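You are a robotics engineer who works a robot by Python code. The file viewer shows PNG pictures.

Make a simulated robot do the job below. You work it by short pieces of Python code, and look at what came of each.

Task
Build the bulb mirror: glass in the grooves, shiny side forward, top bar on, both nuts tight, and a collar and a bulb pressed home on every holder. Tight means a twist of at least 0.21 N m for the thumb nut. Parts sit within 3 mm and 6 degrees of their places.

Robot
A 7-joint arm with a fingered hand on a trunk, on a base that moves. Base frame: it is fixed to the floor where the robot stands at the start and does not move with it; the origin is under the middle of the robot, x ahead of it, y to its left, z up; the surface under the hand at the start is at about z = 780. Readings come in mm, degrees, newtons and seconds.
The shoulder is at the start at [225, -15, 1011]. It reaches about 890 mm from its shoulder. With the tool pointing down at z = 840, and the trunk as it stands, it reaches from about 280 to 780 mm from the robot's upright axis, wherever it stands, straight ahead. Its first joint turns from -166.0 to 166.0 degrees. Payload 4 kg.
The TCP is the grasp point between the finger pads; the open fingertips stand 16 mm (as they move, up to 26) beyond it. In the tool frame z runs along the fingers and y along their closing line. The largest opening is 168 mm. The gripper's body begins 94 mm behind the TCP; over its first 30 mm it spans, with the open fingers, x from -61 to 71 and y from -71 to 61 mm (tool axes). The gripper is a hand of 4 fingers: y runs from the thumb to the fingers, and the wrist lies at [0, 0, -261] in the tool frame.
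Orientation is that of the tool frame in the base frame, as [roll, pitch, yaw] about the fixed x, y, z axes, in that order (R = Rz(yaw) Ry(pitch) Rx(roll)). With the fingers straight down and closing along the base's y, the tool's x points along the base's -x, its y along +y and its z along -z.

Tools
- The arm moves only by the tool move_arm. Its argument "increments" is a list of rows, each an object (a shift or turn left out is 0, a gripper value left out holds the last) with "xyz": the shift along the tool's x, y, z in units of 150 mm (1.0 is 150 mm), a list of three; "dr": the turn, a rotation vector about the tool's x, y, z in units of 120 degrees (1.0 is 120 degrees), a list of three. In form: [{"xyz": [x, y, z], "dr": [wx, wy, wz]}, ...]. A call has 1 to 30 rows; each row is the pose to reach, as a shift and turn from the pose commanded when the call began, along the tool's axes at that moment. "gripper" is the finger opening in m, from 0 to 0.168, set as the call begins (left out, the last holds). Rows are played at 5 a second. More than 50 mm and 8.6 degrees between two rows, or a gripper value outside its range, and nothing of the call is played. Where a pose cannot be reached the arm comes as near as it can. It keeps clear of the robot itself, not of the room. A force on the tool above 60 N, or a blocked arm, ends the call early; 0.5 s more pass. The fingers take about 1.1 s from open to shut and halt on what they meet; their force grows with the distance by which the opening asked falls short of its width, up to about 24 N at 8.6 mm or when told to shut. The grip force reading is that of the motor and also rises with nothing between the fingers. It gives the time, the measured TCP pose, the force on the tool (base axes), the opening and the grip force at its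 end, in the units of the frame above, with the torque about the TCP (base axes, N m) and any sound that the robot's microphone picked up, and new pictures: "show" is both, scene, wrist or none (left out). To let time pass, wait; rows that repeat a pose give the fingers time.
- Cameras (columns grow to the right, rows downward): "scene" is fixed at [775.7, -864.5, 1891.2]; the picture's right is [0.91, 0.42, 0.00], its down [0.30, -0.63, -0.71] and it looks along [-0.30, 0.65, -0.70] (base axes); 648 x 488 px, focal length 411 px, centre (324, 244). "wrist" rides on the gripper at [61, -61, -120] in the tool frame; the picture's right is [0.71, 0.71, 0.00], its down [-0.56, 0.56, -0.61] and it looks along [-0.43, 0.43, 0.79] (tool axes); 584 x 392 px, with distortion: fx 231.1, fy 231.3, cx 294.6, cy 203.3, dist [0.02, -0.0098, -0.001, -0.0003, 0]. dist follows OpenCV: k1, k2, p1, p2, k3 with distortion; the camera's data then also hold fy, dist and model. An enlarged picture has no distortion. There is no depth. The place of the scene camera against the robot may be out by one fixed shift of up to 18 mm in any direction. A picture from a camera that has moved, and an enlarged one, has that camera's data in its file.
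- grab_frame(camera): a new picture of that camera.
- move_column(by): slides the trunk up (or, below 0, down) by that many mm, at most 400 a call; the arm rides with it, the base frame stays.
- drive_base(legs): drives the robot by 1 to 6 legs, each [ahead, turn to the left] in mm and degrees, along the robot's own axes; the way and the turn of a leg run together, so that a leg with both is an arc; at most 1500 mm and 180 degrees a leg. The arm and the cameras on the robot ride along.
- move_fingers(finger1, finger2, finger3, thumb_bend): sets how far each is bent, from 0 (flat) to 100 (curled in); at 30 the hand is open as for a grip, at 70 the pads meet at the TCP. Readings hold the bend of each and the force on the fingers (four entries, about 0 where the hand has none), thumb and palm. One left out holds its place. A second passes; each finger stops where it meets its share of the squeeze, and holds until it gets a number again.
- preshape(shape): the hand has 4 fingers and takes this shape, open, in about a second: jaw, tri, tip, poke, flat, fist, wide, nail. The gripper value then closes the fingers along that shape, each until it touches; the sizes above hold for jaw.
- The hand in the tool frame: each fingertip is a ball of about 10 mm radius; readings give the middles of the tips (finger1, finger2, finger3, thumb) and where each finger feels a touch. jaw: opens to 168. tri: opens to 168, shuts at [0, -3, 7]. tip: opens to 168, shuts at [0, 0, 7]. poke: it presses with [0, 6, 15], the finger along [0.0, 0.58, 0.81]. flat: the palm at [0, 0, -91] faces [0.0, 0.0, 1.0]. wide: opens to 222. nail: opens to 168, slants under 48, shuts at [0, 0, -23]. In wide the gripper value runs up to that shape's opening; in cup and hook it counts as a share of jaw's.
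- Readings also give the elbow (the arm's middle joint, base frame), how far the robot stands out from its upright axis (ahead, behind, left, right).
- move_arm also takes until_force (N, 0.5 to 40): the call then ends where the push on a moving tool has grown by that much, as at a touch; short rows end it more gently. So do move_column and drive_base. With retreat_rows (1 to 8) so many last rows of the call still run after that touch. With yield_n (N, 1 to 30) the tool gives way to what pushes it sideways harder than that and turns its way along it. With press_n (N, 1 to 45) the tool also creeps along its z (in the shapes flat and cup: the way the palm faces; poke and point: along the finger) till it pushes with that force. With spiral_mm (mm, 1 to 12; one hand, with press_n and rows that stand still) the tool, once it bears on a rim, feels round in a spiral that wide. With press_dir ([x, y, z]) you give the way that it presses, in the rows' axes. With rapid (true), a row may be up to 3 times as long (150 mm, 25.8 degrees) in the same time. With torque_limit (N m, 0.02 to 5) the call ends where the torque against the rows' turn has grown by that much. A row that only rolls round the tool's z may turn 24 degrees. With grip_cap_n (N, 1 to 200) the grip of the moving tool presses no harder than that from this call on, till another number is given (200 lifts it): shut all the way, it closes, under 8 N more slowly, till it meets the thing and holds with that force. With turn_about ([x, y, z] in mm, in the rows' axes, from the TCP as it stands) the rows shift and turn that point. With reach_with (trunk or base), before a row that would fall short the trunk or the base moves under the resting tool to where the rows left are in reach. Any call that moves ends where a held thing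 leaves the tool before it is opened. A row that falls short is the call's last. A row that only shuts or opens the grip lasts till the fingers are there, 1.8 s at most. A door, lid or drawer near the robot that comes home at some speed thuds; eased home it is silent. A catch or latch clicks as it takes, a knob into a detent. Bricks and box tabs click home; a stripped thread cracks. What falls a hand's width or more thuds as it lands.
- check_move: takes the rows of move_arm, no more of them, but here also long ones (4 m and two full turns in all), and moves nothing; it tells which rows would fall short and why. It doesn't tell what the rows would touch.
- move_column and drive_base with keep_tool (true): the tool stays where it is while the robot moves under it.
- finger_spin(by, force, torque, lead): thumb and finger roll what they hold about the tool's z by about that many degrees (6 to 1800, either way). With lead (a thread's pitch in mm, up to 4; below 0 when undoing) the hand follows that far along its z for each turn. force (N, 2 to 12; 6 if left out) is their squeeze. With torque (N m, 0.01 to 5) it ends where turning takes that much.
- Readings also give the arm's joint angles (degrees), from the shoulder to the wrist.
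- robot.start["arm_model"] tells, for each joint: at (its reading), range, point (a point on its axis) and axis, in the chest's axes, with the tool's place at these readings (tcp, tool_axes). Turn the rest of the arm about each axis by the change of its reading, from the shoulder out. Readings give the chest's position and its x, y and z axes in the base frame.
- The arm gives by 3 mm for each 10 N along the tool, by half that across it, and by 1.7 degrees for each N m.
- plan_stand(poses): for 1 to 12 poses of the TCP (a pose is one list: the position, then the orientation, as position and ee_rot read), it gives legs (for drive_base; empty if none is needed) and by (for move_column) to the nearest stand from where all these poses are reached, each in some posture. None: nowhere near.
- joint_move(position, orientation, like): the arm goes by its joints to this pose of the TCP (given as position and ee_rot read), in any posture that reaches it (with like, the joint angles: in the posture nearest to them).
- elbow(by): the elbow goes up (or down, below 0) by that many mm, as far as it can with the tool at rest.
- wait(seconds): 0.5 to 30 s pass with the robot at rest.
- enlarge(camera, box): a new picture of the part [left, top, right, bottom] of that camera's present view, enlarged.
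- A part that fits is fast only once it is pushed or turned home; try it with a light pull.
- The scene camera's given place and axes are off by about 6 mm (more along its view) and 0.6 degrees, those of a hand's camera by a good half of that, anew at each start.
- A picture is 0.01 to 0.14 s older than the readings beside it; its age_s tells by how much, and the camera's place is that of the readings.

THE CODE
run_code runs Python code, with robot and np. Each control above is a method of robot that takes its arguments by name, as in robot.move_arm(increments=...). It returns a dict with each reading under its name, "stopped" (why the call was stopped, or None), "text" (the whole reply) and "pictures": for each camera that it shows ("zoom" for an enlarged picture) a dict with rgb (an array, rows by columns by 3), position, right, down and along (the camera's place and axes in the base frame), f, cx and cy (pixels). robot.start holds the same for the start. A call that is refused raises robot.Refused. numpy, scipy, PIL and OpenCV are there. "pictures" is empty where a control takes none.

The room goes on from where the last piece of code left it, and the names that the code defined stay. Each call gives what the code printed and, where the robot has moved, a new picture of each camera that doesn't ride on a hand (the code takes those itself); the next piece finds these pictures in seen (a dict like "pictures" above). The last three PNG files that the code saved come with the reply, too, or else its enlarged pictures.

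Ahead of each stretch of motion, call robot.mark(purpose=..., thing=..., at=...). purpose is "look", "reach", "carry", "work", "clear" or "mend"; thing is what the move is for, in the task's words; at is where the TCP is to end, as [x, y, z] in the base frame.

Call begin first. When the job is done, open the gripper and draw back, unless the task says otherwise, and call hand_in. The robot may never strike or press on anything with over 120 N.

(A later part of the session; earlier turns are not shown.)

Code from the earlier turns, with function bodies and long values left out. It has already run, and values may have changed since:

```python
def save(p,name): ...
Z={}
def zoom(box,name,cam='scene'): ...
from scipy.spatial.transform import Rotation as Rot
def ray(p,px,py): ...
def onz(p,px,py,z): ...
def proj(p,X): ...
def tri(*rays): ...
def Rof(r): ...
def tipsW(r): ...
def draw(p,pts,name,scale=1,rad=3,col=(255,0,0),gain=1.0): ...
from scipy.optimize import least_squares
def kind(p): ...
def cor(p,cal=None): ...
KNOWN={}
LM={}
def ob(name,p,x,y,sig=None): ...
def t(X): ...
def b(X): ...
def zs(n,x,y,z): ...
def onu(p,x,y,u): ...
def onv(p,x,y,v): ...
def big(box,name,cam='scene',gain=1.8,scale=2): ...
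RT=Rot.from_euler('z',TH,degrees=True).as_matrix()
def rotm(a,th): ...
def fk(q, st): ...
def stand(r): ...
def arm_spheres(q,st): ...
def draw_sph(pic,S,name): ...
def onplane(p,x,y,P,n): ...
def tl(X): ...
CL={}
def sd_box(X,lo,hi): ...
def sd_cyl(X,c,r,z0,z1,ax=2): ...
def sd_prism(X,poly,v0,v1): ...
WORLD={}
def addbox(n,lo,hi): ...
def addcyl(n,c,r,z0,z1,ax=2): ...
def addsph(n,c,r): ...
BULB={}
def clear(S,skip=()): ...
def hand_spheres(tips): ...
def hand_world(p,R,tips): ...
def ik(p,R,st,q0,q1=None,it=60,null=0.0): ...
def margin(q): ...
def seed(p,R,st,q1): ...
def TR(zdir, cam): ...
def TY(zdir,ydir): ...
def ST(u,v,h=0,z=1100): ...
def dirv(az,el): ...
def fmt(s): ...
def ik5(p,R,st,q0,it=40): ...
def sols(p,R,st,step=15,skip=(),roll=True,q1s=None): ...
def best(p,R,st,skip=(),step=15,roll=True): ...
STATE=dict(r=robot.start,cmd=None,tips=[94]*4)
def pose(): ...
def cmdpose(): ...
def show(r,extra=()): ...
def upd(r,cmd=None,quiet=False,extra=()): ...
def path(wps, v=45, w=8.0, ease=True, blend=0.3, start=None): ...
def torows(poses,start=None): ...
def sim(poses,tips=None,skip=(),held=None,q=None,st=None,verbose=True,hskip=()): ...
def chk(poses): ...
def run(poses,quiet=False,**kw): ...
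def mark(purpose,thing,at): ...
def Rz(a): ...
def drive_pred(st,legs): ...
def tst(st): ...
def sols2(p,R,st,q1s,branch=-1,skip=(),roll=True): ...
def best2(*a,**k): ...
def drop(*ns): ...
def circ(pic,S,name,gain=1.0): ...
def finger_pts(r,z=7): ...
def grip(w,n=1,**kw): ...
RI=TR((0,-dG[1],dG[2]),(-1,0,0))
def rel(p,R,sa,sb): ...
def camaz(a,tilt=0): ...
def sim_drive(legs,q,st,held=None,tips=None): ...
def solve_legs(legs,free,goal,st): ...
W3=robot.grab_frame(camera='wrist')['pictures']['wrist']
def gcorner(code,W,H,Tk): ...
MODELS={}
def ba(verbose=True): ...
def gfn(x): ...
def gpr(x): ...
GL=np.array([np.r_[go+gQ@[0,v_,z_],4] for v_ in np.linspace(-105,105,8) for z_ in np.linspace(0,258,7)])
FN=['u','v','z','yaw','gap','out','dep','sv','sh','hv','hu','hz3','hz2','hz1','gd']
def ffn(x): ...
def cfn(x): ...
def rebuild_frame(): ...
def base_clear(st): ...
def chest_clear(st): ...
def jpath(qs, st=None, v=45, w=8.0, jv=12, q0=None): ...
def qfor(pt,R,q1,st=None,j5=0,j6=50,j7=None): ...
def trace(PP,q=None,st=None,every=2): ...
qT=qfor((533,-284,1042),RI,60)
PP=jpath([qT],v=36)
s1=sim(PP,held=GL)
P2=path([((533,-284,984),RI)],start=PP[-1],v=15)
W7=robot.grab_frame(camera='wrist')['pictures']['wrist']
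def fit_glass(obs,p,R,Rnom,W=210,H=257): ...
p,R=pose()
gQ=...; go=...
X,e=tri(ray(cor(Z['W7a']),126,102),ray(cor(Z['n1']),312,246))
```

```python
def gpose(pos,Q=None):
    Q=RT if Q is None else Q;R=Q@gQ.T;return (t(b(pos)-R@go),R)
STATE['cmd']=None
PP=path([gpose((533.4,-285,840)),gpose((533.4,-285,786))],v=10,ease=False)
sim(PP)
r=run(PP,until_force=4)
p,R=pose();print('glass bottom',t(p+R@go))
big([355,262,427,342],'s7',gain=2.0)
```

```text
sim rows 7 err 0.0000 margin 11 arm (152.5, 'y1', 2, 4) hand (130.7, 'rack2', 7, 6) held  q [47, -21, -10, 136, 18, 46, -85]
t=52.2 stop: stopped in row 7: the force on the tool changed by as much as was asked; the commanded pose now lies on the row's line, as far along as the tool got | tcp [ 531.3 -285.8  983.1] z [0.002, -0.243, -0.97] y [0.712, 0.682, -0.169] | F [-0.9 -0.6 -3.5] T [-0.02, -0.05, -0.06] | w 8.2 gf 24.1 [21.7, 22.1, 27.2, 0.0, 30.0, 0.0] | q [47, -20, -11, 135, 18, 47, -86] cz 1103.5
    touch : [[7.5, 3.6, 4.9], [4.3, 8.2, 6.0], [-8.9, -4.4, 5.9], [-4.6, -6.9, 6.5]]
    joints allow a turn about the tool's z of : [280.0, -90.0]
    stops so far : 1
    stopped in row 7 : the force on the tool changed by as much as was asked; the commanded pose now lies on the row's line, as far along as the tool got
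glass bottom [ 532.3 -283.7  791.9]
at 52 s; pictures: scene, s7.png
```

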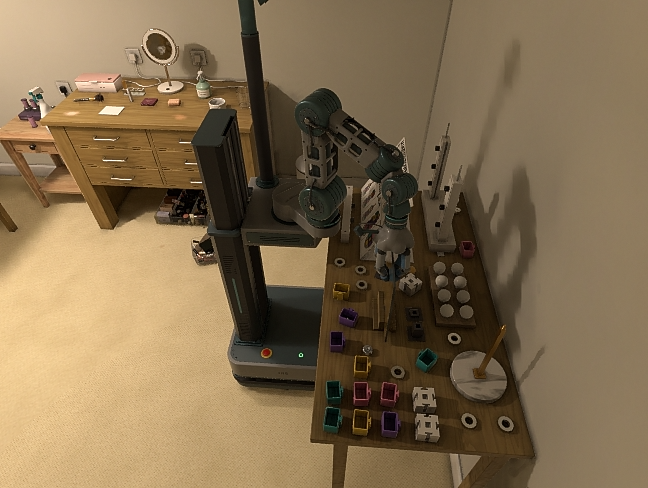

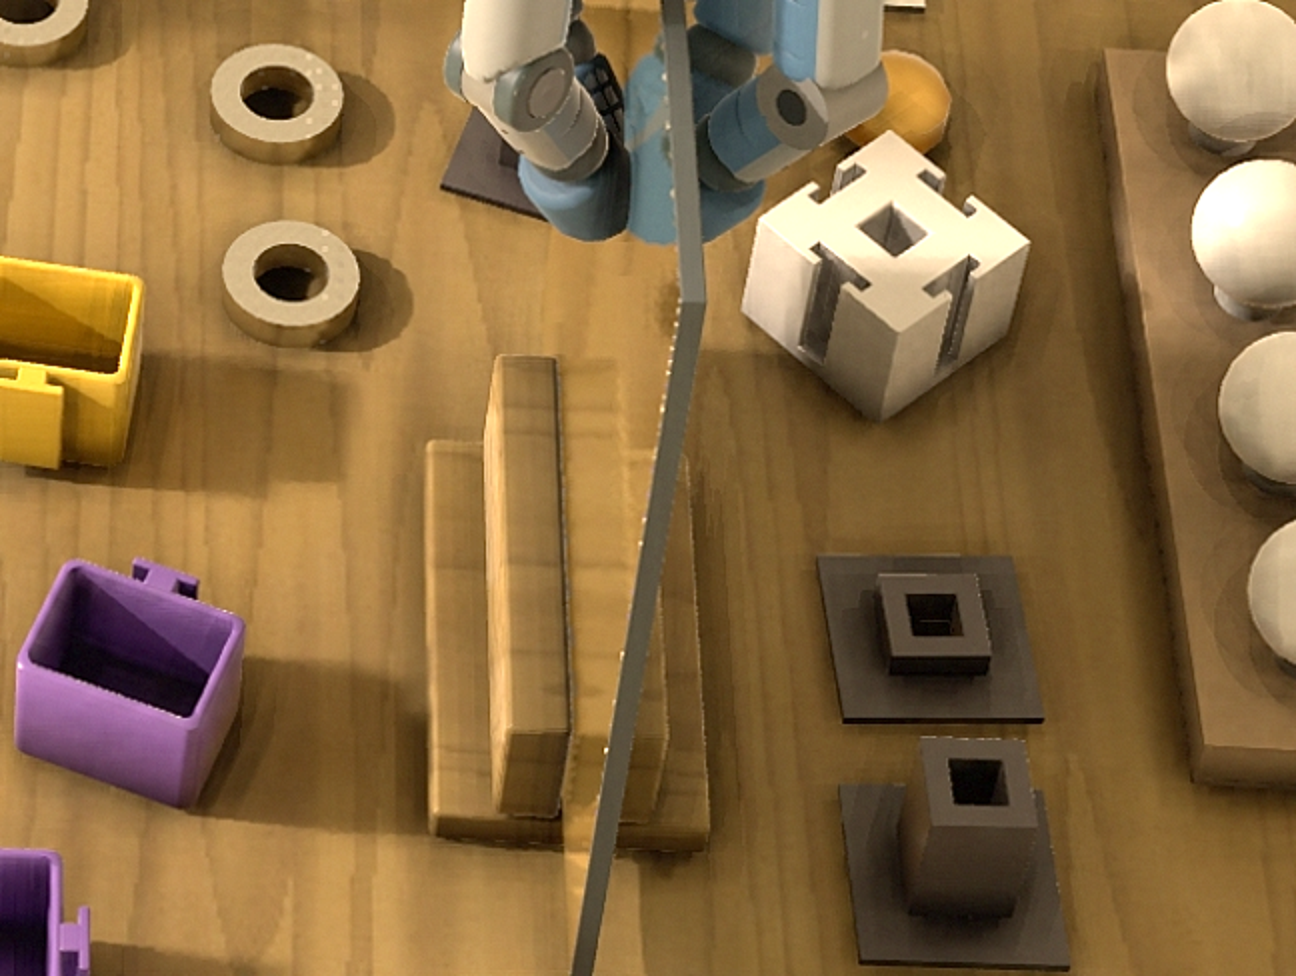

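```python
addbox('glass',(528,-391,790),(539,-178,1050));addbox('rack',(497,-345,780),(569,-225,792));addbox('rack2',(514,-345,780),(553,-225,830))
WORLD.pop('wedge')
WORLD['gusR']=lambda X:sd_prism(X,[(460,780),(640,780),(579,985)],31,37)
WORLD['gusL']=lambda X:sd_prism(X,[(460,780),(640,780),(579,985)],288,296)
addbox('cbase',(455,-47,780),(650,375,783))
x=MODELS['collars']['x']
for i in range(8): CL['c%d'%(i+1)]=np.array([x[1+2*i],x[2+2*i],x[0]]);addcyl('c%d'%(i+1),x[1+2*i:3+2*i],19.5,780,790)
CL['nut2']=zs('b3',1085,909,793);print(CL['nut2'],CL['c8']);addcyl('nut2',CL['nut2'][:2],14.5,780,793)
print('gusset R',zs('b1',710,676,783),zs('b1',320,655,783),'from W3',[t(onz(cor(W3),*q,783)) for q in [(140,8),(170,113),(25,12)]])
print('table back edge',zs('W6a',835,60,780),zs('W6a',900,490,780),zs('st2',637,533,780),zs('st2',490,320,780),'wall line',zs('W6a',822,60,780),zs('st2',628,563,780),zs('fr2',945,797,780),zs('fr2',902,800,780))
print('fbase rear',zs('W6a',959,78,818),zs('W6a',990,440,818),zs('st2',683,345,818))
def finger_pts(r,z=7):
    B=np.array([42,-103.]);T_=np.array([r,z*1.]);L1,L2=64.,60.
    d=T_-B;D=min(np.linalg.norm(d),L1+L2-0.01);a=(L1*L1-L2*L2+D*D)/(2*D);hh=np.sqrt(max(L1*L1-a*a,0));e=d/np.linalg.norm(d)
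    K=B+a*e+hh*np.array([e[1],-e[0]])
    return [(B,15),((B*2+K)/3,13),((B+2*K)/3,13),(K,13),(K+(T_-K)*0.35,11),(K+(T_-K)*0.65,10),(K+(T_-K)*0.85,10),(T_,9)]
stN=stand(STATE['r'])
for nm,rr in (('nut2',28),('c8',33)):
    for tu,tv in [(0,0),(4,0),(4,4),(6,6),(3,8)]:
        d=np.array([np.tan(np.radians(tu)),np.tan(np.radians(tv)),-1]);d/=np.linalg.norm(d)
        R_=TR(d,(-1,0,0));pt=np.r_[CL[nm][:2],790.5]-7*d
        print(nm,tu,tv,'hand',clear(hand_world(b(pt),R_,[rr]*4),[nm,'table'])[:2],'arm',fmt(best(b(pt),R_,stN,step=8)))
```

```text
[846.5 248.2 793. ] [847.4 324.7 790.1]
gusset R [638.4  34.3 783. ] [518.1  36.1 783. ] from W3 [array([638.5,  32.2, 783. ]), array([485.7,  40.1, 783. ]), array([638.7, 276.5, 783. ])]
table back edge [896.4   8.6 780. ] [899.6 259.  780. ] [891.5 392.8 780. ] [896.7 287.9 780. ] wall line [904.9   8.7 780. ] [905.2 401.3 780. ] [903.5 383.4 780. ] [895.4 382.  780. ]
fbase rear [800.5  14.9 818. ] [803.3 202.3 818. ] [800.5 347.8 818. ]
nut2 0 0 hand [(-0.9, 'fbase', 4), (-0.5, 'wall', 13)] arm [-25, 8, 63, 62, 0, 55, -28] m55 (6.7, 'postL')
nut2 4 0 hand [(-3.9, 'fbase', 4), (3.0, 'wall', 13)] arm [-9, -15, 59, 69, 2, 48, -23] m59 (10.9, 'postL')
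nut2 4 4 hand [(-4.1, 'fbase', 34), (3.0, 'wall', 13)] arm [-41, 31, 61, 66, -5, 48, -31] m57 (20.9, 'postL')
nut2 6 6 hand [(-5.1, 'fbase', 34), (4.8, 'wall', 13)] arm [-57, 52, 66, 55, -9, 51, -33] m52 (19.8, 'postL')
nut2 3 8 hand [(-3.6, 'fbase', 34), (2.1, 'wall', 13)] arm [-49, 44, 66, 57, -13, 53, -30] m52 (21.3, 'wall')
c8 0 0 hand [(-25.3, 'postL', 43), (-3.7, 'wall', 13)] arm [-9, -21, 76, 36, 0, 68, -15] m34 (-36.8, 'postL')
c8 4 0 hand [(-25.3, 'postL', 43), (-5.4, 'fbase', 34)] arm [-25, -2, 66, 56, 3, 55, -21] m52 (-47.8, 'postL')
c8 4 4 hand [(-27.3, 'postL', 43), (-6.0, 'fbase', 34)] arm [7, -40, 75, 38, -2, 61, -9] m36 (-30.9, 'postL')
c8 6 6 hand [(-22.9, 'postL', 43), (-7.1, 'fbase', 34)] arm [15, -50, 78, 34, -3, 60, -7] m32 (-21.5, 'postL')
c8 3 8 hand [(-29.6, 'postL', 43), (-5.5, 'fbase', 34)] arm [7, -37, 73, 43, -10, 57, -6] m41 (-7.1, 'postL')
at 52 s; pictures: none, as the robot has not moved
```

```python
WORLD['gusL']=lambda X:sd_prism(X,[(460,780),(640,780),(579,985)],274,282)
addbox('wall',(904,-2000,0),(1200,2000,2500))
for n,q in dict(sp1=(630,-275),sp2=(630,-348),sp3=(536,-108)).items():
    addcyl(n,q,19,780,792 if n=='sp1' else 822);addcyl(n+'b',q,34,780,783)
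addsph('ball',(634,-95,790),17);addcyl('marble',(787,-484),79,780,800);addcyl('pole',(789,-479),10,780,1035)
a=zs('b2',949,825,780);print('tray',a,zs('b2',1268,840,780),onv(Z['b2'],954,795,a[1]),zs('b2',888,334,800))
addbox('tray',(694,-315,780),(815,-76,800))
for q in [(977,348),(1122,356),(996,457),(1146,465),(1015,574),(1170,582),(1037,697),(1196,706)]: print(zs('b2',*q,830),end='')
print()
res=[]
for u_ in range(370,860,12):
    for v_ in range(-560,60,12):
        X=np.array([[u_,v_,789.]]);d=min(f(X)[0] for n,f in WORLD.items() if n not in('table','nut2'))
        if d>32:
            cc=max((clear(hand_world(b([u_,v_,797]),TR((0,0,-1),(np.cos(a),np.sin(a),0)),[32]*4),['table'])[0],np.degrees(a)) for a in np.radians([180,135,225]))
            res.append((round(d),u_,v_,cc))
res.sort(key=lambda x:-min(x[0]-25,x[3][0][0]))
for x in res[:14]: print(x)
```

```text
tray [ 694.  -314.9  780. ] [ 814.3 -314.   780. ] [ 692.2 -314.9  799.6] [694.  -78.1 800. ]
[ 721.7 -111.8  830. ][ 780.9 -112.6  830. ][ 721.5 -171.2  830. ][ 780.9 -171.6  830. ][ 720.7 -231.   830. ][ 780.2 -231.2  830. ][ 720.7 -289.9  830. ][ 779.7 -290.3  830. ]
(40, 382, -128, ((9.2, 'y1', 24), np.float64(180.0)))
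(41, 394, -128, ((8.9, 'c1', 6), np.float64(180.0)))
(40, 394, -140, ((6.6, 'y1', 24), np.float64(180.0)))
(42, 370, -128, ((4.9, 'y1', 24), np.float64(180.0)))
(36, 694, -20, ((4.6, 'tray', 35), np.float64(225.0)))
(41, 382, -476, ((3.0, 'p2', 14), np.float64(180.0)))
(41, 802, -356, ((2.7, 'tray', 5), np.float64(180.0)))
(41, 814, -356, ((2.7, 'b13', 4), np.float64(180.0)))
(39, 382, -488, ((2.6, 't1', 24), np.float64(180.0)))
(36, 394, -476, ((2.5, 'y2', 24), np.float64(180.0)))
(45, 406, -8, ((1.8, 'bar', 14), np.float64(180.0)))
(48, 838, -368, ((1.5, 'marble', 35), np.float64(180.0)))
(36, 370, 4, ((1.0, 'bar', 14), np.float64(225.0)))
(36, 694, -392, ((1.0, 't3', 34), np.float64(225.0)))
at 52 s; pictures: none, as the robot has not moved
```

```python
for i,v_ in enumerate((-112,-171.5,-231,-290)):
    for j,u_ in enumerate((721,780.5)): BULB['b%d%d'%(j,i)]=np.array([u_,v_,830.]); addsph('b%d%d'%(j,i),(u_,v_,830),20.5)
RN=TR((0,0,-1),(-1,0,0));pa,Ra=pose()
RN3=TR((0.0,0.07,-1),(-1,0,0))
Pa=path([(t(pa)+[1,4,60],TR((0,-0.1,-1),(-1,0,0))),((545,-260,1110),RN),((700,120,1115),RN),((800,195,1040),RN3),((836,238,920),RN3),((840,248,835),RN)],v=45)
s1=sim(Pa,[30]*4,hskip=['glass']);trace(Pa,every=3)
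print([clear(hand_world(p_,R_,[30]*4))[0][:2] for p_,R_ in Pa])
Pb=path([((846.5,248,797),RN)],start=Pa[-1],v=10);sim(Pb,[26]*4,q=s1['q'],hskip=['nut2','table'])
for q,m,c_ in sols(b([846.5,248,797]),RN,stN,step=10): print(np.round(q),c_,clear(arm_spheres(q,stN)[0])[1])
```

```text
sim rows 22 err 0.0002 margin 16 arm (13.1, 'wall', 19, 21) hand (4.9, 'postL', 3, 17) held  q [-9, -14, 57, 65, 0, 58, -22]
0 [ 532. -284. 1003.] [ 48. -20. -12. 131.  17.  54. -87.] tilt 11
3 [ 550. -247. 1110.] [ 48. -14. -12. 108.   0.  83. -79.] tilt 0
6 [ 601. -122. 1112.] [ 32. -18. -16. 111.   0.  84. -59.] tilt 0
9 [ 652.    2. 1113.] [ 15. -20. -10. 106.   0.  84. -41.] tilt 0
12 [ 707.  121. 1107.] [  3. -19.   4.  92.  -4.  84. -25.] tilt 0
15 [ 794.  191. 1039.] [ -3. -12.  27.  75. -16.  77. -14.] tilt 4
18 [834. 236. 921.] [ -7. -13.  45.  69.  -8.  65. -18.] tilt 4
21 [840. 248. 835.] [ -9. -14.  57.  65.   0.  58. -22.] tilt 0
[(4.8, 'glass'), (5.9, 'glass'), (16.3, 'glass'), (43.6, 'glass'), (45.2, 'glass'), (50.3, 'glass'), (67.6, 'glass'), (54.5, 'card'), (53.3, 'card'), (43.0, 'studR'), (45.3, 'studR'), (14.5, 'studR'), (18.8, 'studR'), (32.9, 'postR'), (41.2, 'postR'), (33.9, 'postL'), (16.9, 'postL'), (4.9, 'postL'), (7.4, 'postL'), (8.0, 'wall'), (6.7, 'wall'), (6.1, 'wall')]
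sim rows 6 err 0.0002 margin 55 arm (6.8, 'wall', 19, 5) hand (-0.2, 'fbase', 4, 5) held  q [-9, -13, 63, 61, 0, 56, -22]
[-55.  46.  77.  34.   0.  69. -36.] (-3.7, 'postL', 18) (10.2, 'wall', 19)
[-45.  34.  69.  51.   0.  61. -34.] (-0.8, 'postL', 18) (9.5, 'wall', 19)
[-35.  21.  64.  59.   0.  57. -31.] (2.8, 'postL', 18) (8.8, 'wall', 19)
[-25.   8.  63.  62.   0.  55. -28.] (6.8, 'postL', 18) (8.0, 'wall', 19)
[-15.  -6.  62.  63.   0.  55. -24.] (7.2, 'wall', 19) (11.0, 'postL', 18)
[ -5. -19.  64.  59.   0.  57. -21.] (6.5, 'wall', 19) (15.0, 'postL', 18)
[  5. -32.  68.  52.   0.  60. -18.] (5.7, 'wall', 19) (18.6, 'postL', 16)
[ 15. -44.  75.  38.   0.  67. -16.] (5.2, 'wall', 19) (20.6, 'postL', 16)
at 52 s; pictures: none, as the robot has not moved
```

```python
RN2=TR((0.035,0,-1),(-1,0,0));RN6=TR((0.1,0.03,-1),(-1,0,0))
Pa=path([(t(pa)+[1,4,60],TR((0,-0.1,-1),(-1,0,0))),((545,-255,1110),RN),((690,150,1125),RN),((790,188,1050),RN6),((828,205,950),RN6),((838,240,875),TR((0.06,0,-1),(-1,0,0))),((841,247,838),RN2)],v=45)
s1=sim(Pa,[32]*4,hskip=['glass'])
print([clear(hand_world(p_,R_,[32]*4))[0][:2] for p_,R_ in Pa])
if s1['hand'][0]>5 and s1['arm'][0]>10:
    mark('clear','glass',t(pa)+[1,4,60])
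    r=grip(0.046);STATE['tips']=[32]*4
    mark('reach','thumb nut behind the frame',(846.5,248,797))
    r=run(Pa[:14])
    Z['W8']=robot.grab_frame(camera='wrist')['pictures']['wrist'];draw(Z['W8'],[],'W8',scale=2,gain=1.3)
    big([150,0,440,194],'W8a','wrist',gain=1.6)
```

```text
sim rows 23 err 0.0001 margin 16 arm (18.7, 'postL', 20, 22) hand (5.7, 'wall', 13, 22) held  q [-9, -15, 55, 69, 1, 55, -23]
[(6.2, 'glass'), (7.2, 'glass'), (13.9, 'glass'), (42.4, 'glass'), (45.8, 'glass'), (49.4, 'glass'), (63.3, 'glass'), (61.3, 'card'), (58.4, 'card'), (59.4, 'studR'), (59.4, 'studR'), (35.5, 'studR'), (35.9, 'studR'), (49.8, 'studR'), (52.3, 'postR'), (50.2, 'postR'), (32.5, 'postL'), (25.3, 'postL'), (18.2, 'postL'), (7.3, 'postL'), (7.1, 'postL'), (7.1, 'wall'), (5.7, 'wall')]
t=53.7 stop: None | tcp [ 531.2 -286.5  983.5] z [0.003, -0.244, -0.97] y [0.712, 0.681, -0.169] | F [-0.5  0.2 -0.5] T [-0.02, -0.03, 0.0] | w 46.5 gf 0.0 [0.1, 0.0, 0.0, 0.0, 0.0, 0.0] | q [47, -20, -11, 136, 18, 47, -86] cz 1103.6
    mean force : [0.12, 0.21, -0.92]
    joints allow a turn about the tool's z of : [280.0, -90.0]
    stops so far : 1
    fingertips [[32.9, 0.5, 6.0], [0.1, 33.3, 6.0], [-32.8, 0.0, 6.1], [0.2, -32.8, 6.4]]
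t=57.1 stop: None | tcp [ 702.8  151.6 1115.3] z [0.007, 0.005, -1.0] y [0.707, 0.707, 0.009] | F [-0.8 -0.1  0. ] T [0.01, 0.01, 0.04] | w 46.4 gf 0.2 [0.0, 0.0, 0.1, 0.0, 0.1, 0.1] | q [-2, -18, 4, 91, -2, 85, -23] cz 1103.6
    joints allow a turn about the tool's z of : [210.0, -220.0]
    stops so far : 1
at 57 s; pictures: scene, W8.png, W8a.png
```

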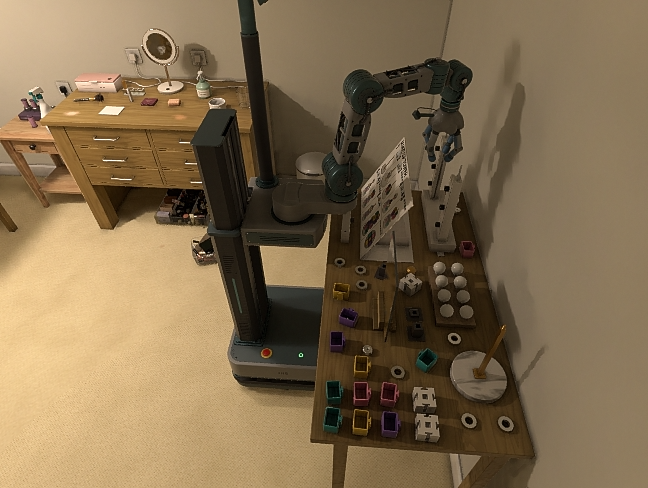

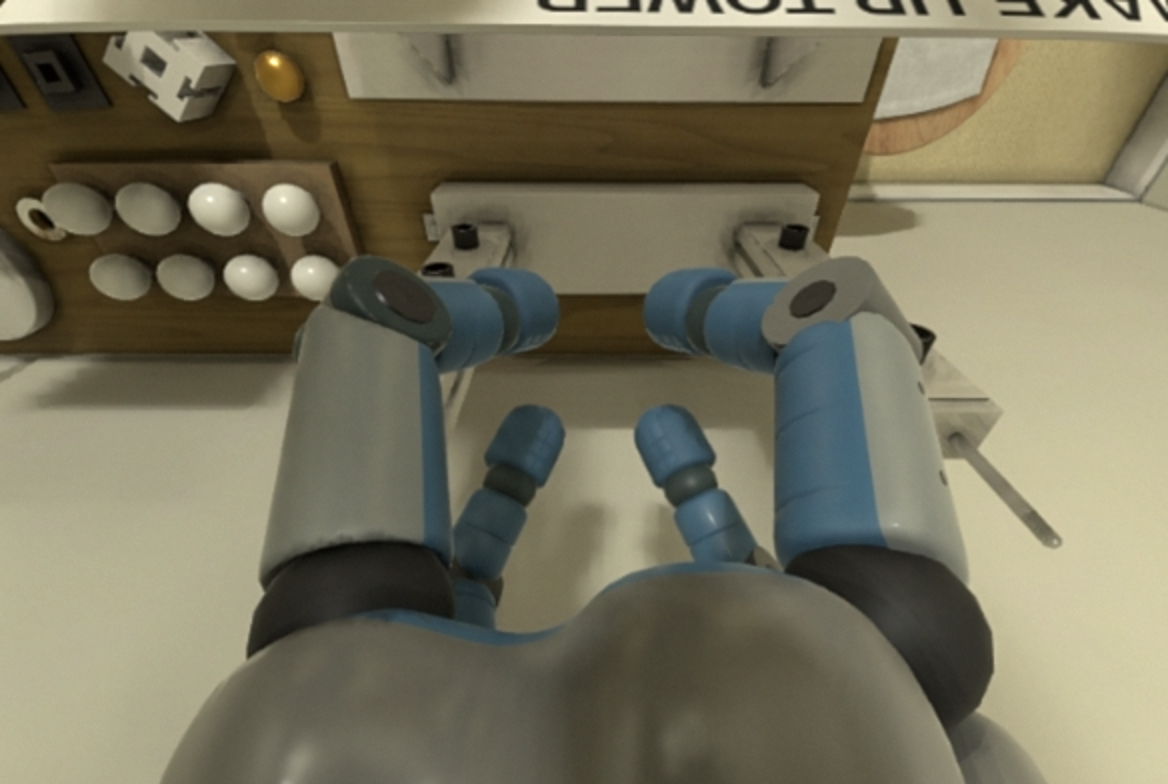

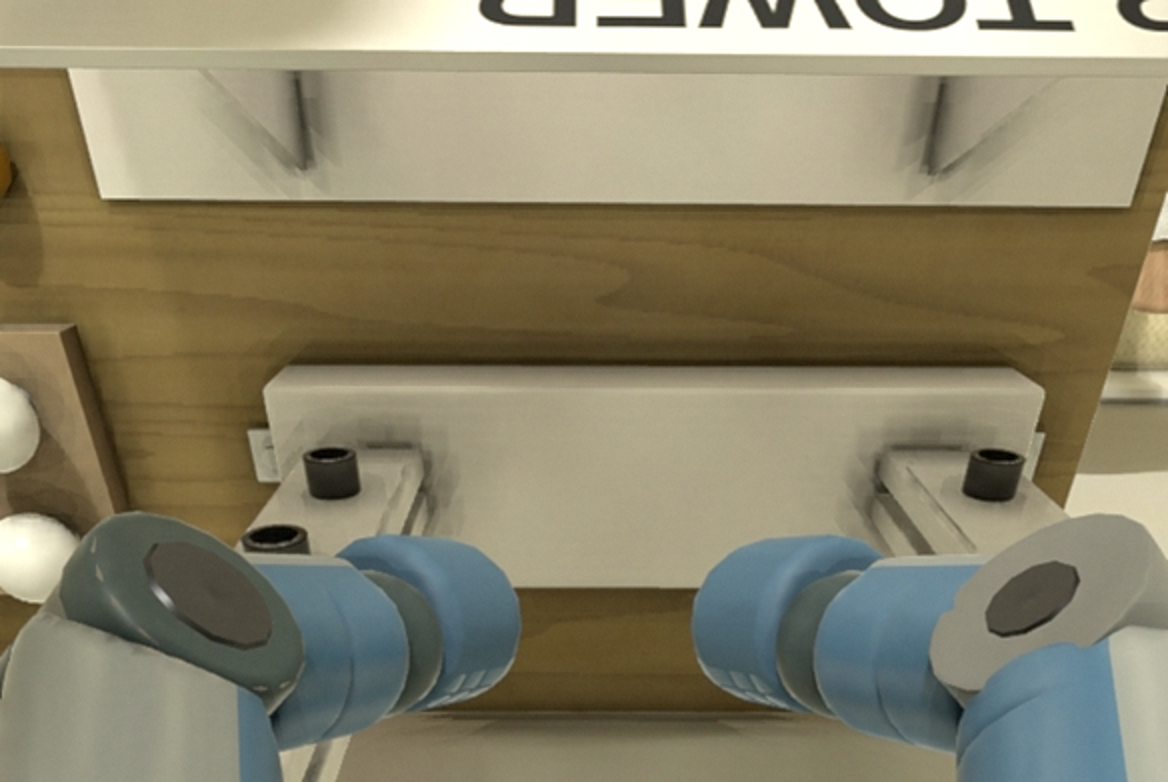

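```python
big([0,60,190,187],'W8b','wrist',gain=1.6); big([430,150,584,290],'W8c','wrist',gain=1.4)
big([405,85,485,175],'s8',gain=1.8)
print('gussets',zs('W8a',302,167,783),zs('W8a',933,173,783),'card base',zs('W8a',102,199,783),zs('W8a',1131,206,783))
print('fbase',zs('W8a',263,392,818),zs('W8a',1044,392,818),zs('W8a',600,587,818),'table edge',zs('W8a',600,712,780))
```

```text
gussets [639.4  36.6 783. ] [642.1 288.1 783. ] card base [649.8 -46.3 783. ] [653.5 371.3 783. ]
fbase [714.7  14.3 818. ] [715.8 341.1 818. ] [802.1 155.9 818. ] table edge [895.1 157.4 780. ]
at 57 s; pictures: W8b.png, W8c.png, s8.png
```

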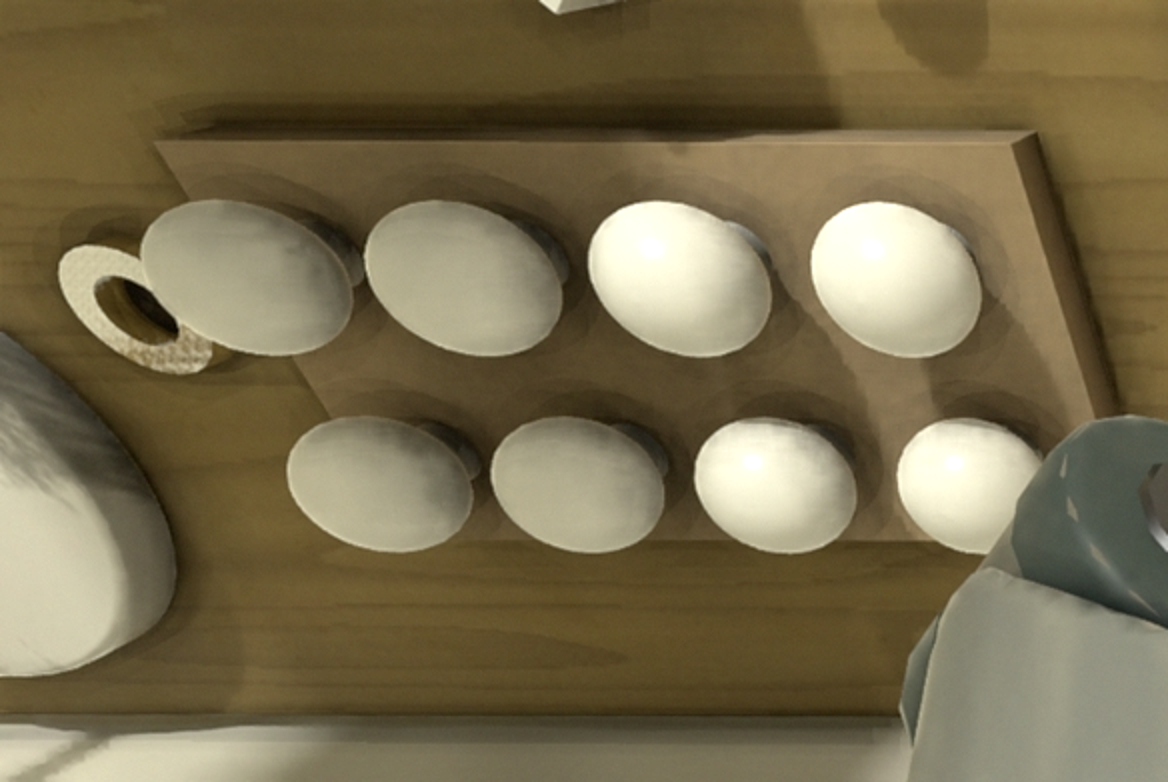

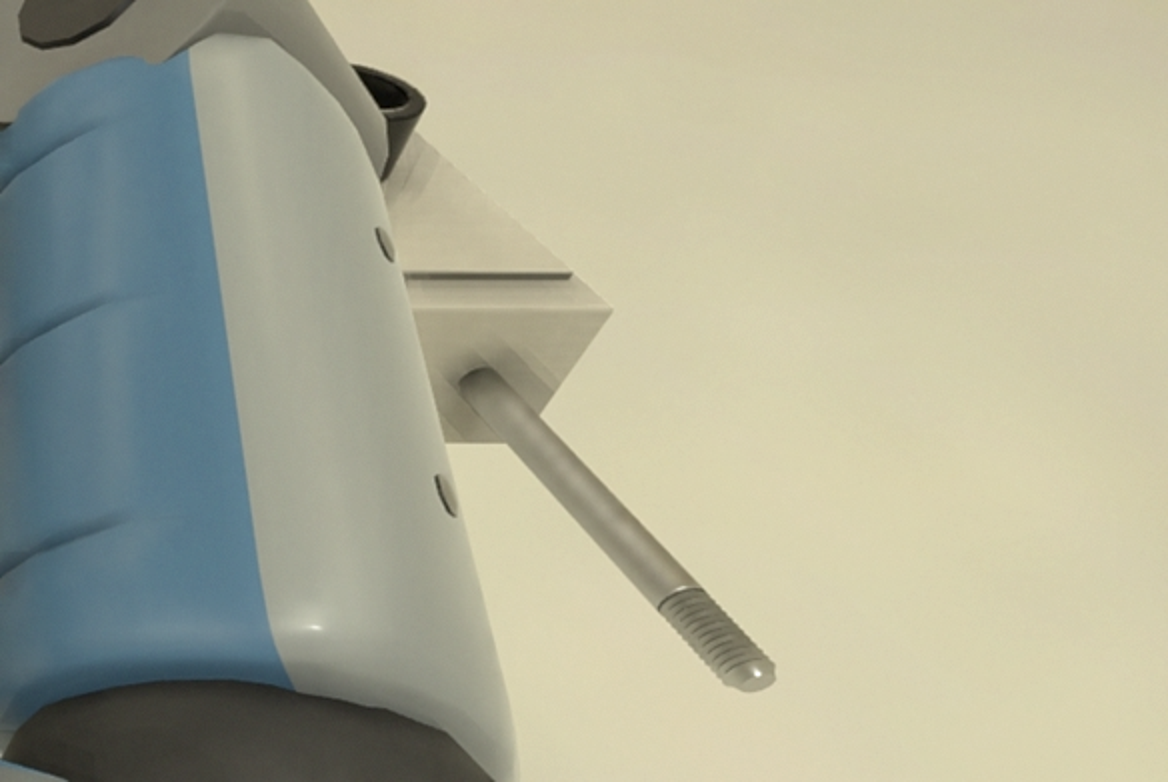

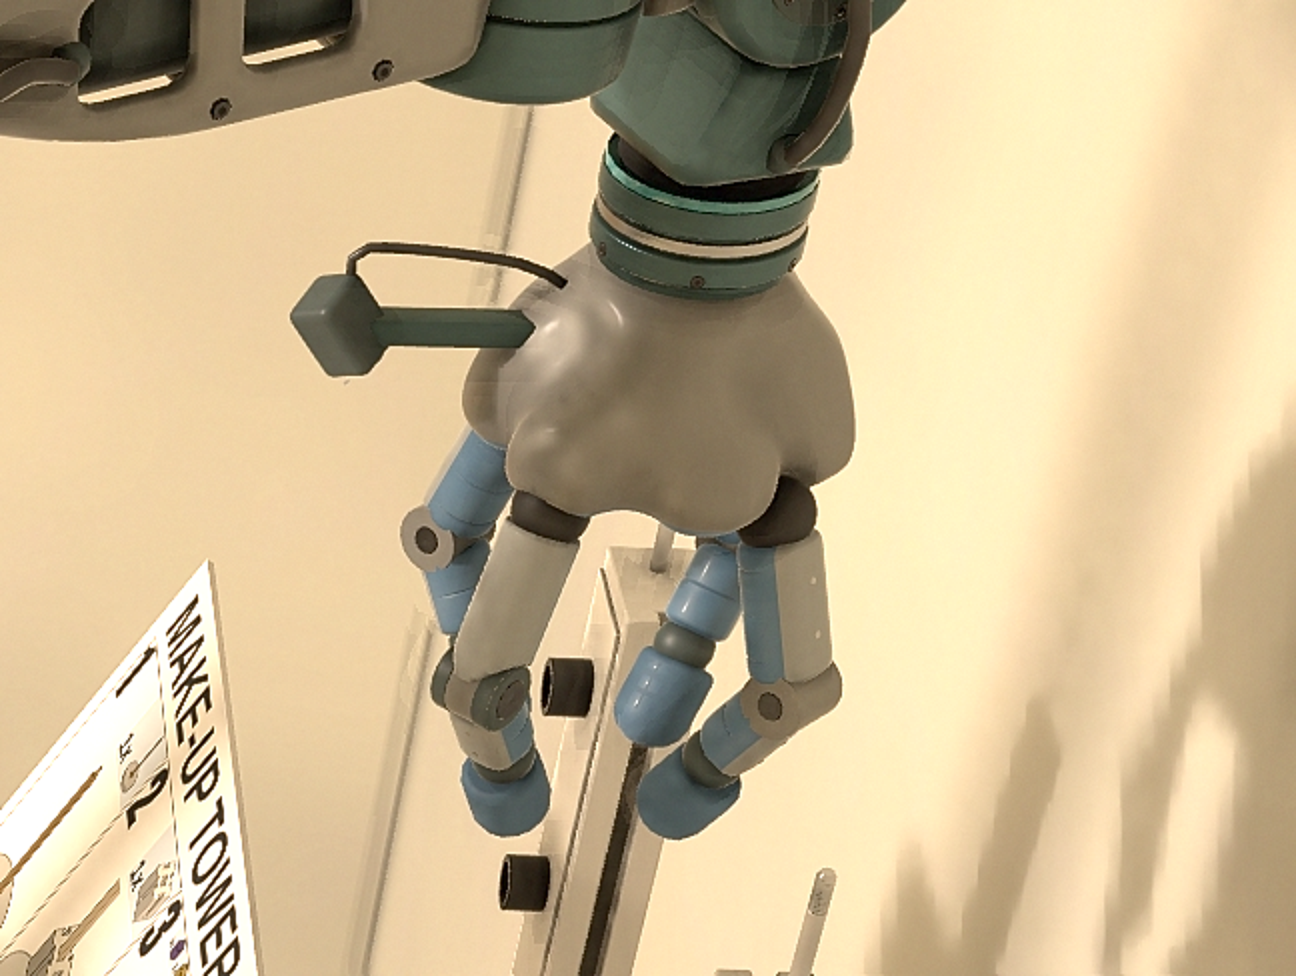

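```python
for n,(w,s) in dict(b00=((896,279),(977,348)),b01=((680,279),(996,457)),b02=((464,278),(1015,574)),b03=((248,277),(1037,697)),b10=((972,485),(1122,356)),b11=((775,485),(1146,465)),b12=((578,484),(1170,582)),b13=((381,484),(1196,706)),trayA=((1013,144),(888,334)),trayB=((154,141),(954,795))).items():
    ob(n,Z['W8b'],*w,0.5);ob(n,Z['b2'],*s,0.3)
ob('cbR',Z['W8a'],102,199);ob('cbR',Z['b1'],763,872,0.2)
ob('stL',Z['W8c'],749,670);ob('sfL',Z['W8c'],481,387);ob('pLfo',Z['W8c'],613,311);ob('hR1',Z['W8a'],330,455);ob('hR2',Z['W8a'],275,536);ob('hL1',Z['W8a'],997,457)
ob('nut1',Z['W7a'],126,102,0.3);ob('c3',W7,449.3,41.5);ob('c2',W7,516.3,37.3);ob('c4',W7,226,111.3)
T8=tipsW(STATE['r'])
for i,s in [(2,(672,806)),(3,(510,803)),(1,(648,715))]: KNOWN['t8_%d'%i]=T8[i];ob('t8_%d'%i,Z['s8'],*s,0.4)
names=ba();FP=dict(zip(FN,MODELS['frame']['x']));print({k:round(float(v_),1) for k,v_ in FP.items()});print(MODELS['collars']['x'])
for n in names: print(n,t(LM[n]),end='; ')
P0,R0=pose()
print('\nknuckle3',tl(onplane(Z['s8'],770,706,P0-R0[:,1]*12,R0[:,1])),'knuckle1',tl(onplane(Z['s8'],427,541,P0-R0[:,1]*12,R0[:,1])),'thumb',tl(onplane(Z['s8'],508,700,P0-R0[:,0]*12,R0[:,0])),'model',finger_pts(33)[3])
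print('nut2',zs('b3',1085,909,793))
```

```text
cal [-3.36, 7.94, 30.82, -0.09, -0.44, -0.15] [-3.18, -0.17, -3.74, 0.15, -0.22, 0.01] rms 0.75
 bad t1_1 s [433. 701.] [ 0.7 -2.7]
 bad t1_0 w [846. 517.] [-3.   1.8]
 bad pRfo w [786. 135.] [-2.9 -1.5]
 bad sfL w [481. 387.] [-0.9 -3.1]
 bad t8_2 s [672. 806.] [-0.1 -3.9]
 bad t8_3 s [510. 803.] [ 1.8 -3.8]
{'u': 753.5, 'v': 179.5, 'z': 1078.5, 'yaw': -0.4, 'gap': 101.0, 'out': 150.2, 'dep': 28.7, 'sv': 135.8, 'sh': 56.5, 'hv': 125.5, 'hu': 30.8, 'hz3': -40.4, 'hz2': -120.5, 'hz1': -200.8, 'gd': 44.0}
[ 790.6  383.7  -69.2  458.  -101.7  462.7 -167.6  565.7 -481.8  741.8 -361.7  741.3 -608.4  834.5 -610.   848.1  323.1]
cardTR [ 609.2  -47.1 1042.7]; barR [399.4  55.3 826.4]; barL [406.3 321.5 827.5]; cardBR [457.  -47.  787.5]; nut1 [ 481.5 -418.2  793.9]; sp1h [ 630.  -275.   793.5]; sp2h [ 629.8 -347.5  823.9]; sp1a [ 602.4 -250.7  784.3]; sp1b [ 605.1 -302.9  784. ]; sp2a [ 602.3 -322.7  784.3]; sp2b [ 603.7 -374.4  783.3]; cardTL [ 611.6  373.7 1042.9]; tabFR [897.3 389.7 774.8]; cloth [505.6 661.2 439.9]; tabR [751.7   1.8 784. ]; b00 [ 724.9 -104.1  822.5]; b01 [ 724.8 -164.   822.5]; b02 [ 724.4 -224.   822.2]; b03 [ 724.1 -283.7  822.4]; b10 [ 784.8 -104.7  822.4]; b11 [ 784.7 -164.4  822.6]; b12 [ 784.3 -224.2  822.3]; b13 [ 784.  -283.8  822.3]; trayA [696.1 -73.3 795.5]; trayB [ 694.6 -312.2  796.3]; cbR [649.2 -46.3 781.5]; 
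knuckle3 [-65.  -12.  -43.3] knuckle1 [ 62.4 -12.  -43. ] thumb [-12.  -66.7 -43.7] model (array([ 65.5, -43.5]), 13)
nut2 [847.6 249.5 793. ]
at 57 s; pictures: none, as the robot has not moved
```

```python
for n in BULB: BULB[n]=t(LM[n]);addsph(n,BULB[n],20.5)
addbox('tray',(694,-314,780),(815,-73,797))
WORLD['gusL']=lambda X:sd_prism(X,[(460,780),(642,780),(581,985)],285,291)
WORLD['gusR']=lambda X:sd_prism(X,[(460,780),(640,780),(579,985)],33,39)
Pb=path([((790,188,1050),RN6),((828,205,950),RN6),((838,240,875),TR((0.06,0,-1),(-1,0,0))),((841,248,838),RN2)],v=40)
s1=sim(Pb,[28]*4)
r=run(Pb,gripper=0.038);STATE['tips']=[28]*4;print(r['fingertips'])
Z['W9']=robot.grab_frame(camera='wrist')['pictures']['wrist'];draw(Z['W9'],[],'W9',scale=2,gain=1.6)
big([190,110,410,258],'W9a','wrist',gain=2.0)
big([440,165,500,225],'s9',gain=2.0)
```

```text
sim rows 11 err 0.0001 margin 33 arm (18.4, 'postL', 20, 10) hand (7.5, 'wall', 13, 10) held  q [-9, -14, 55, 69, 1, 55, -23]
t=59.8 stop: None | tcp [838.1 250.8 836.5] z [0.037, 0.0, -0.999] y [0.704, 0.71, 0.026] | F [-0.4 -0.4 -0.4] T [-0.04, 0.01, 0.03] | w 37.8 gf 0.1 [0.0, 0.1, 0.1, 0.0, 0.0, 0.0] | q [-10, -14, 54, 70, 1, 54, -23] cz 1103.6
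    joints allow a turn about the tool's z of : [200.0, -150.0]
    stops so far : 1
[[28.3, 0.2, 7.1], [0.7, 28.0, 7.1], [-27.4, 0.3, 6.1], [-0.6, -28.2, 7.0]]
at 60 s; pictures: scene, W9.png, W9a.png, s9.png
```

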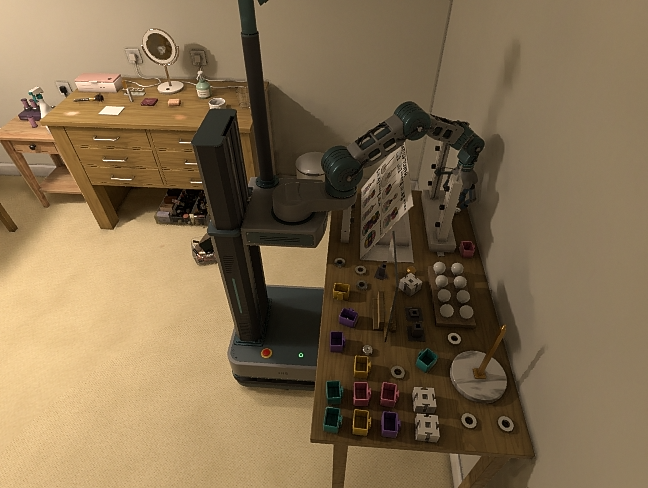

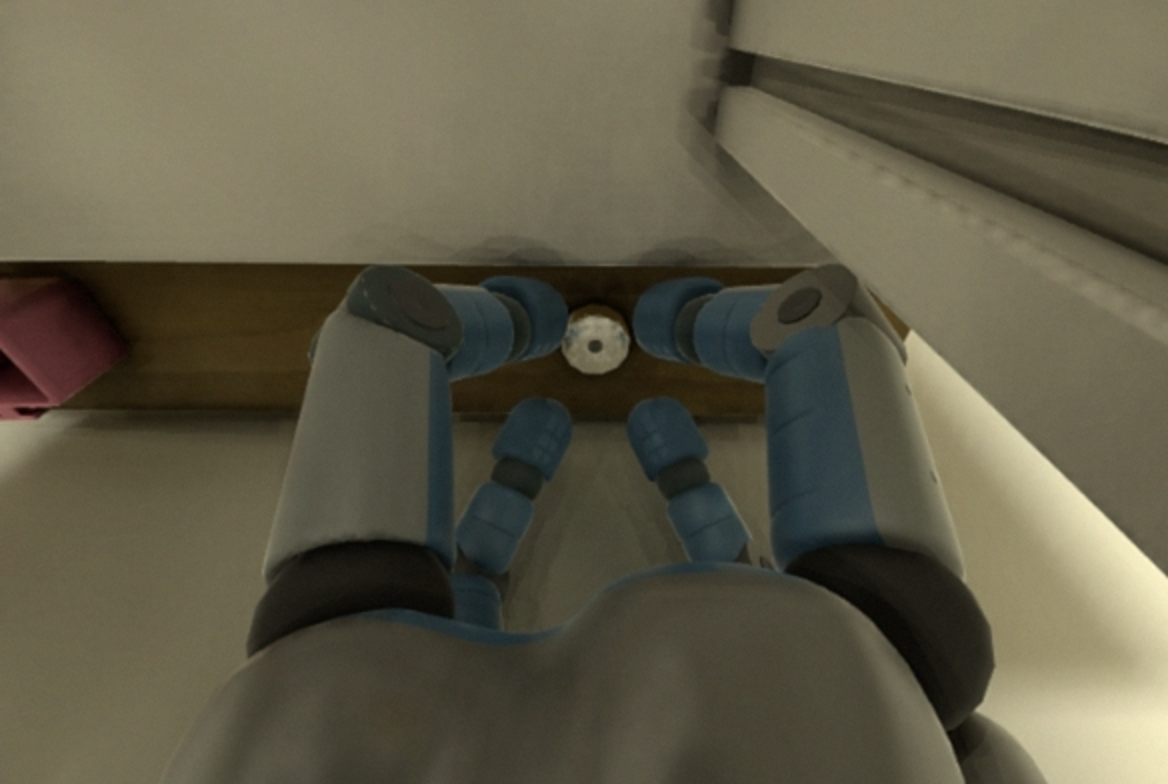

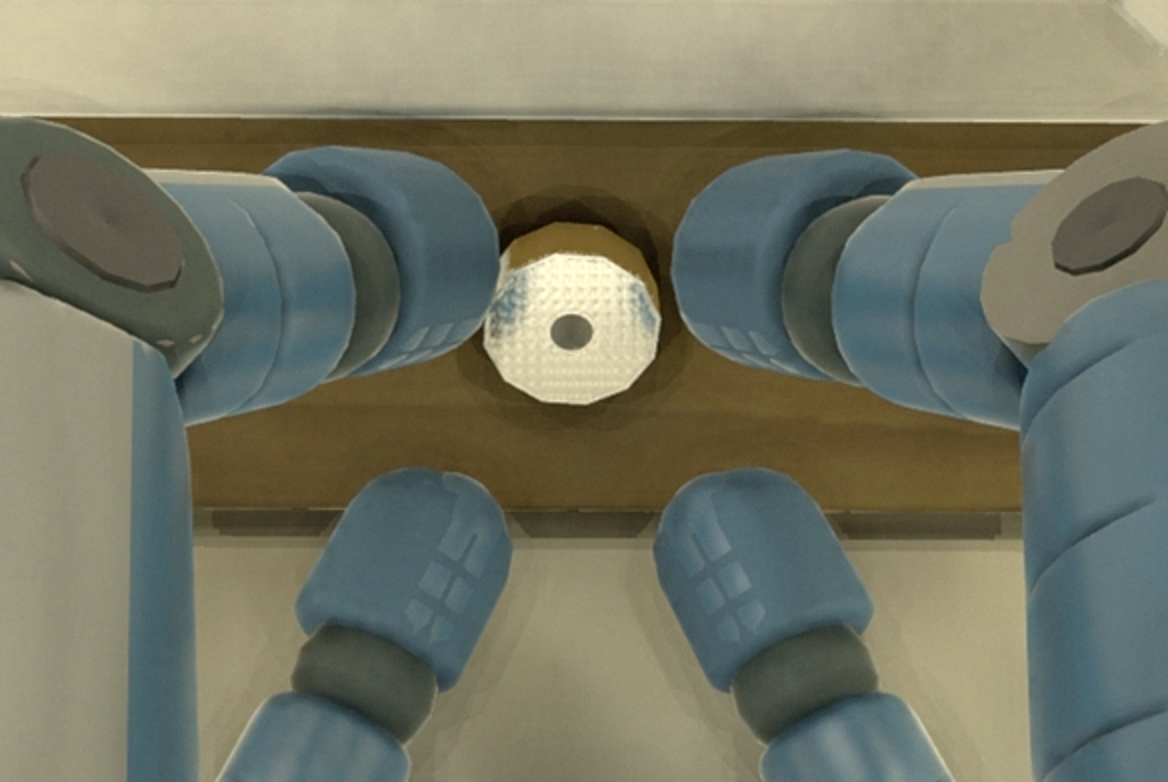

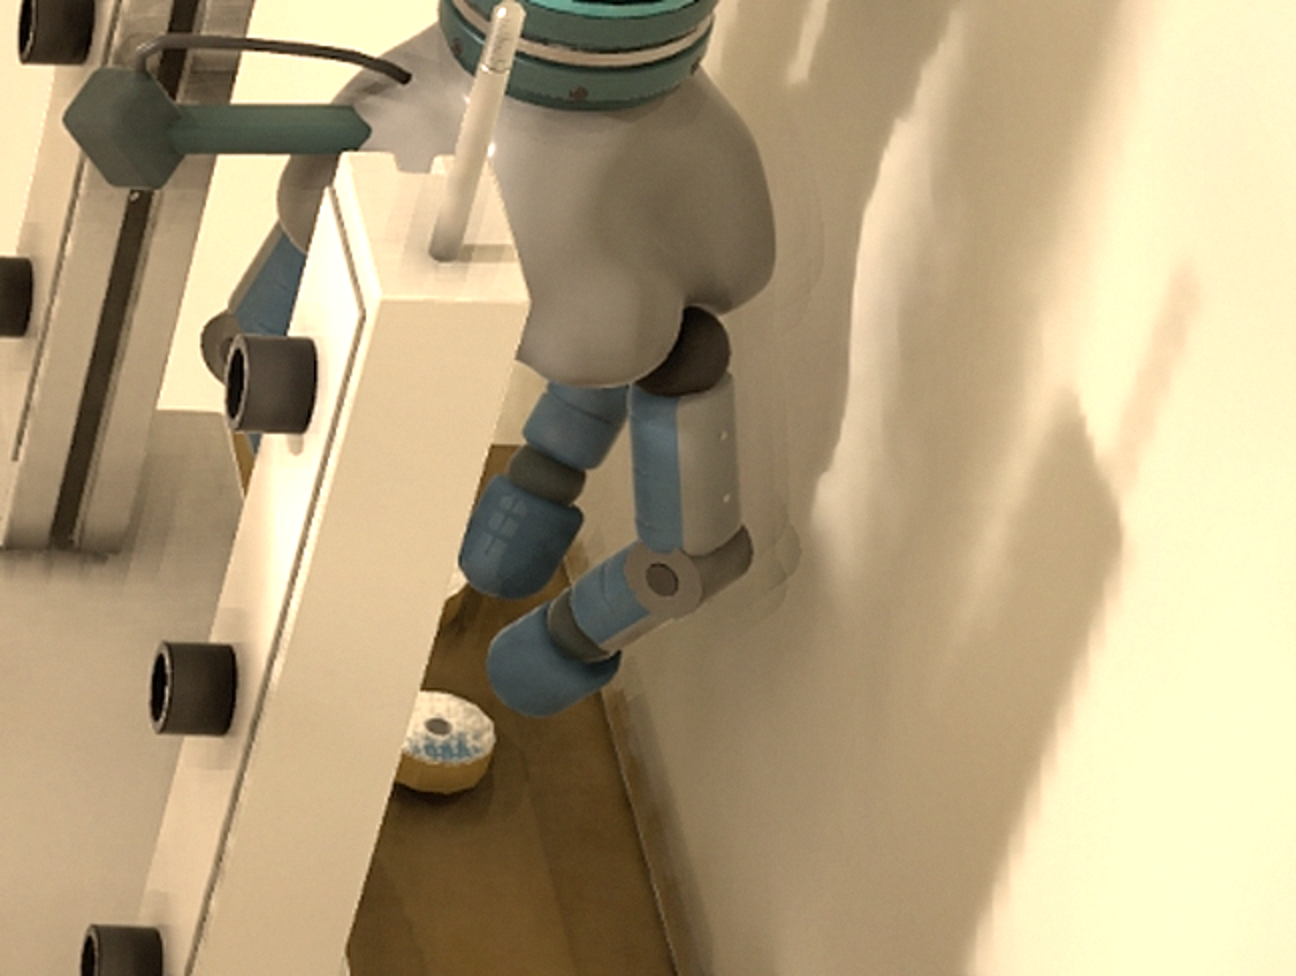

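```python
def cmdpose(): return pose()
X,e=tri(ray(cor(Z['W9a']),572,331),ray(cor(Z['s9']),438,726));print(t(X),e)
nz=t(X)[2]
print('dia',np.linalg.norm(zs('W9a',484,331,nz)-zs('W9a',661,326,nz)))
a=zs('W9a',575,253,nz);print('height',nz-onu(Z['W9a'],575,222,a[0])[2])
print('fbase edge',zs('W9a',580,119,818),'table edge',zs('W9a',580,510,780),'wall at table height',zs('W9a',580,537,780))
print('groove L foot',[t(onz(cor(Z['W9']),*q,818)) for q in [(365,24),(377,27),(375,42),(362,43),(357.5,70)]])
```

```text
[847.  248.2 793.6] [0.0, 0.0]
dia 27.482143130824078
height 9.795191849883054
fbase edge [802.6 248.5 818. ] table edge [895.3 250.2 780. ] wall at table height [902.1 250.3 780. ]
groove L foot [array([749.9, 278.9, 818. ]), array([751. , 284.8, 818. ]), array([756.8, 285.2, 818. ]), array([757.2, 278.9, 818. ]), array([768.7, 278.7, 818. ])]
at 60 s; pictures: none, as the robot has not moved
```

```python
Pc=path([((843.5,248.3,815),RN2),((845.6,248.2,803),RN2),((845.8,248.2,793),RN2)],v=5,ease=False)
r=run(Pc,gripper=0.035,until_force=2.5);print(r['fingertips'],r.get('touch'))
big([190,110,410,258],'W9a','wrist',gain=2.0)
big([440,175,500,225],'s9',gain=2.0)
```

```text
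t=62.1 stop: stopped in row 9: the force on the tool changed by as much as was asked; the commanded pose now lies on the row's line, as far along as the tool got | tcp [847.9 246.9 802.3] z [0.036, 0.001, -0.999] y [0.705, 0.709, 0.026] | F [ 1.3 -1.5  0.5] T [-0.01, 0.07, -0.02] | w 34.8 gf 0.1 [1.2, 0.0, 0.0, 0.0, 0.4, 0.1] | q [-10, -13, 60, 66, 1, 52, -23] cz 1103.7
    touch : [[54.0, -7.3, -20.2], None, None, [6.6, -54.9, -20.1]]
    joints allow a turn about the tool's z of : [200.0, -150.0]
    stops so far : 1
    stopped in row 9 : the force on the tool changed by as much as was asked; the commanded pose now lies on the row's line, as far along as the tool got
[[26.4, 0.4, 6.9], [-0.8, 27.0, 7.2], [-27.3, -0.4, 7.1], [-0.8, -27.3, 6.5]] [[54.0, -7.3, -20.2], None, None, [6.6, -54.9, -20.1]]
at 62 s; pictures: scene, W9a.png, s9.png
```

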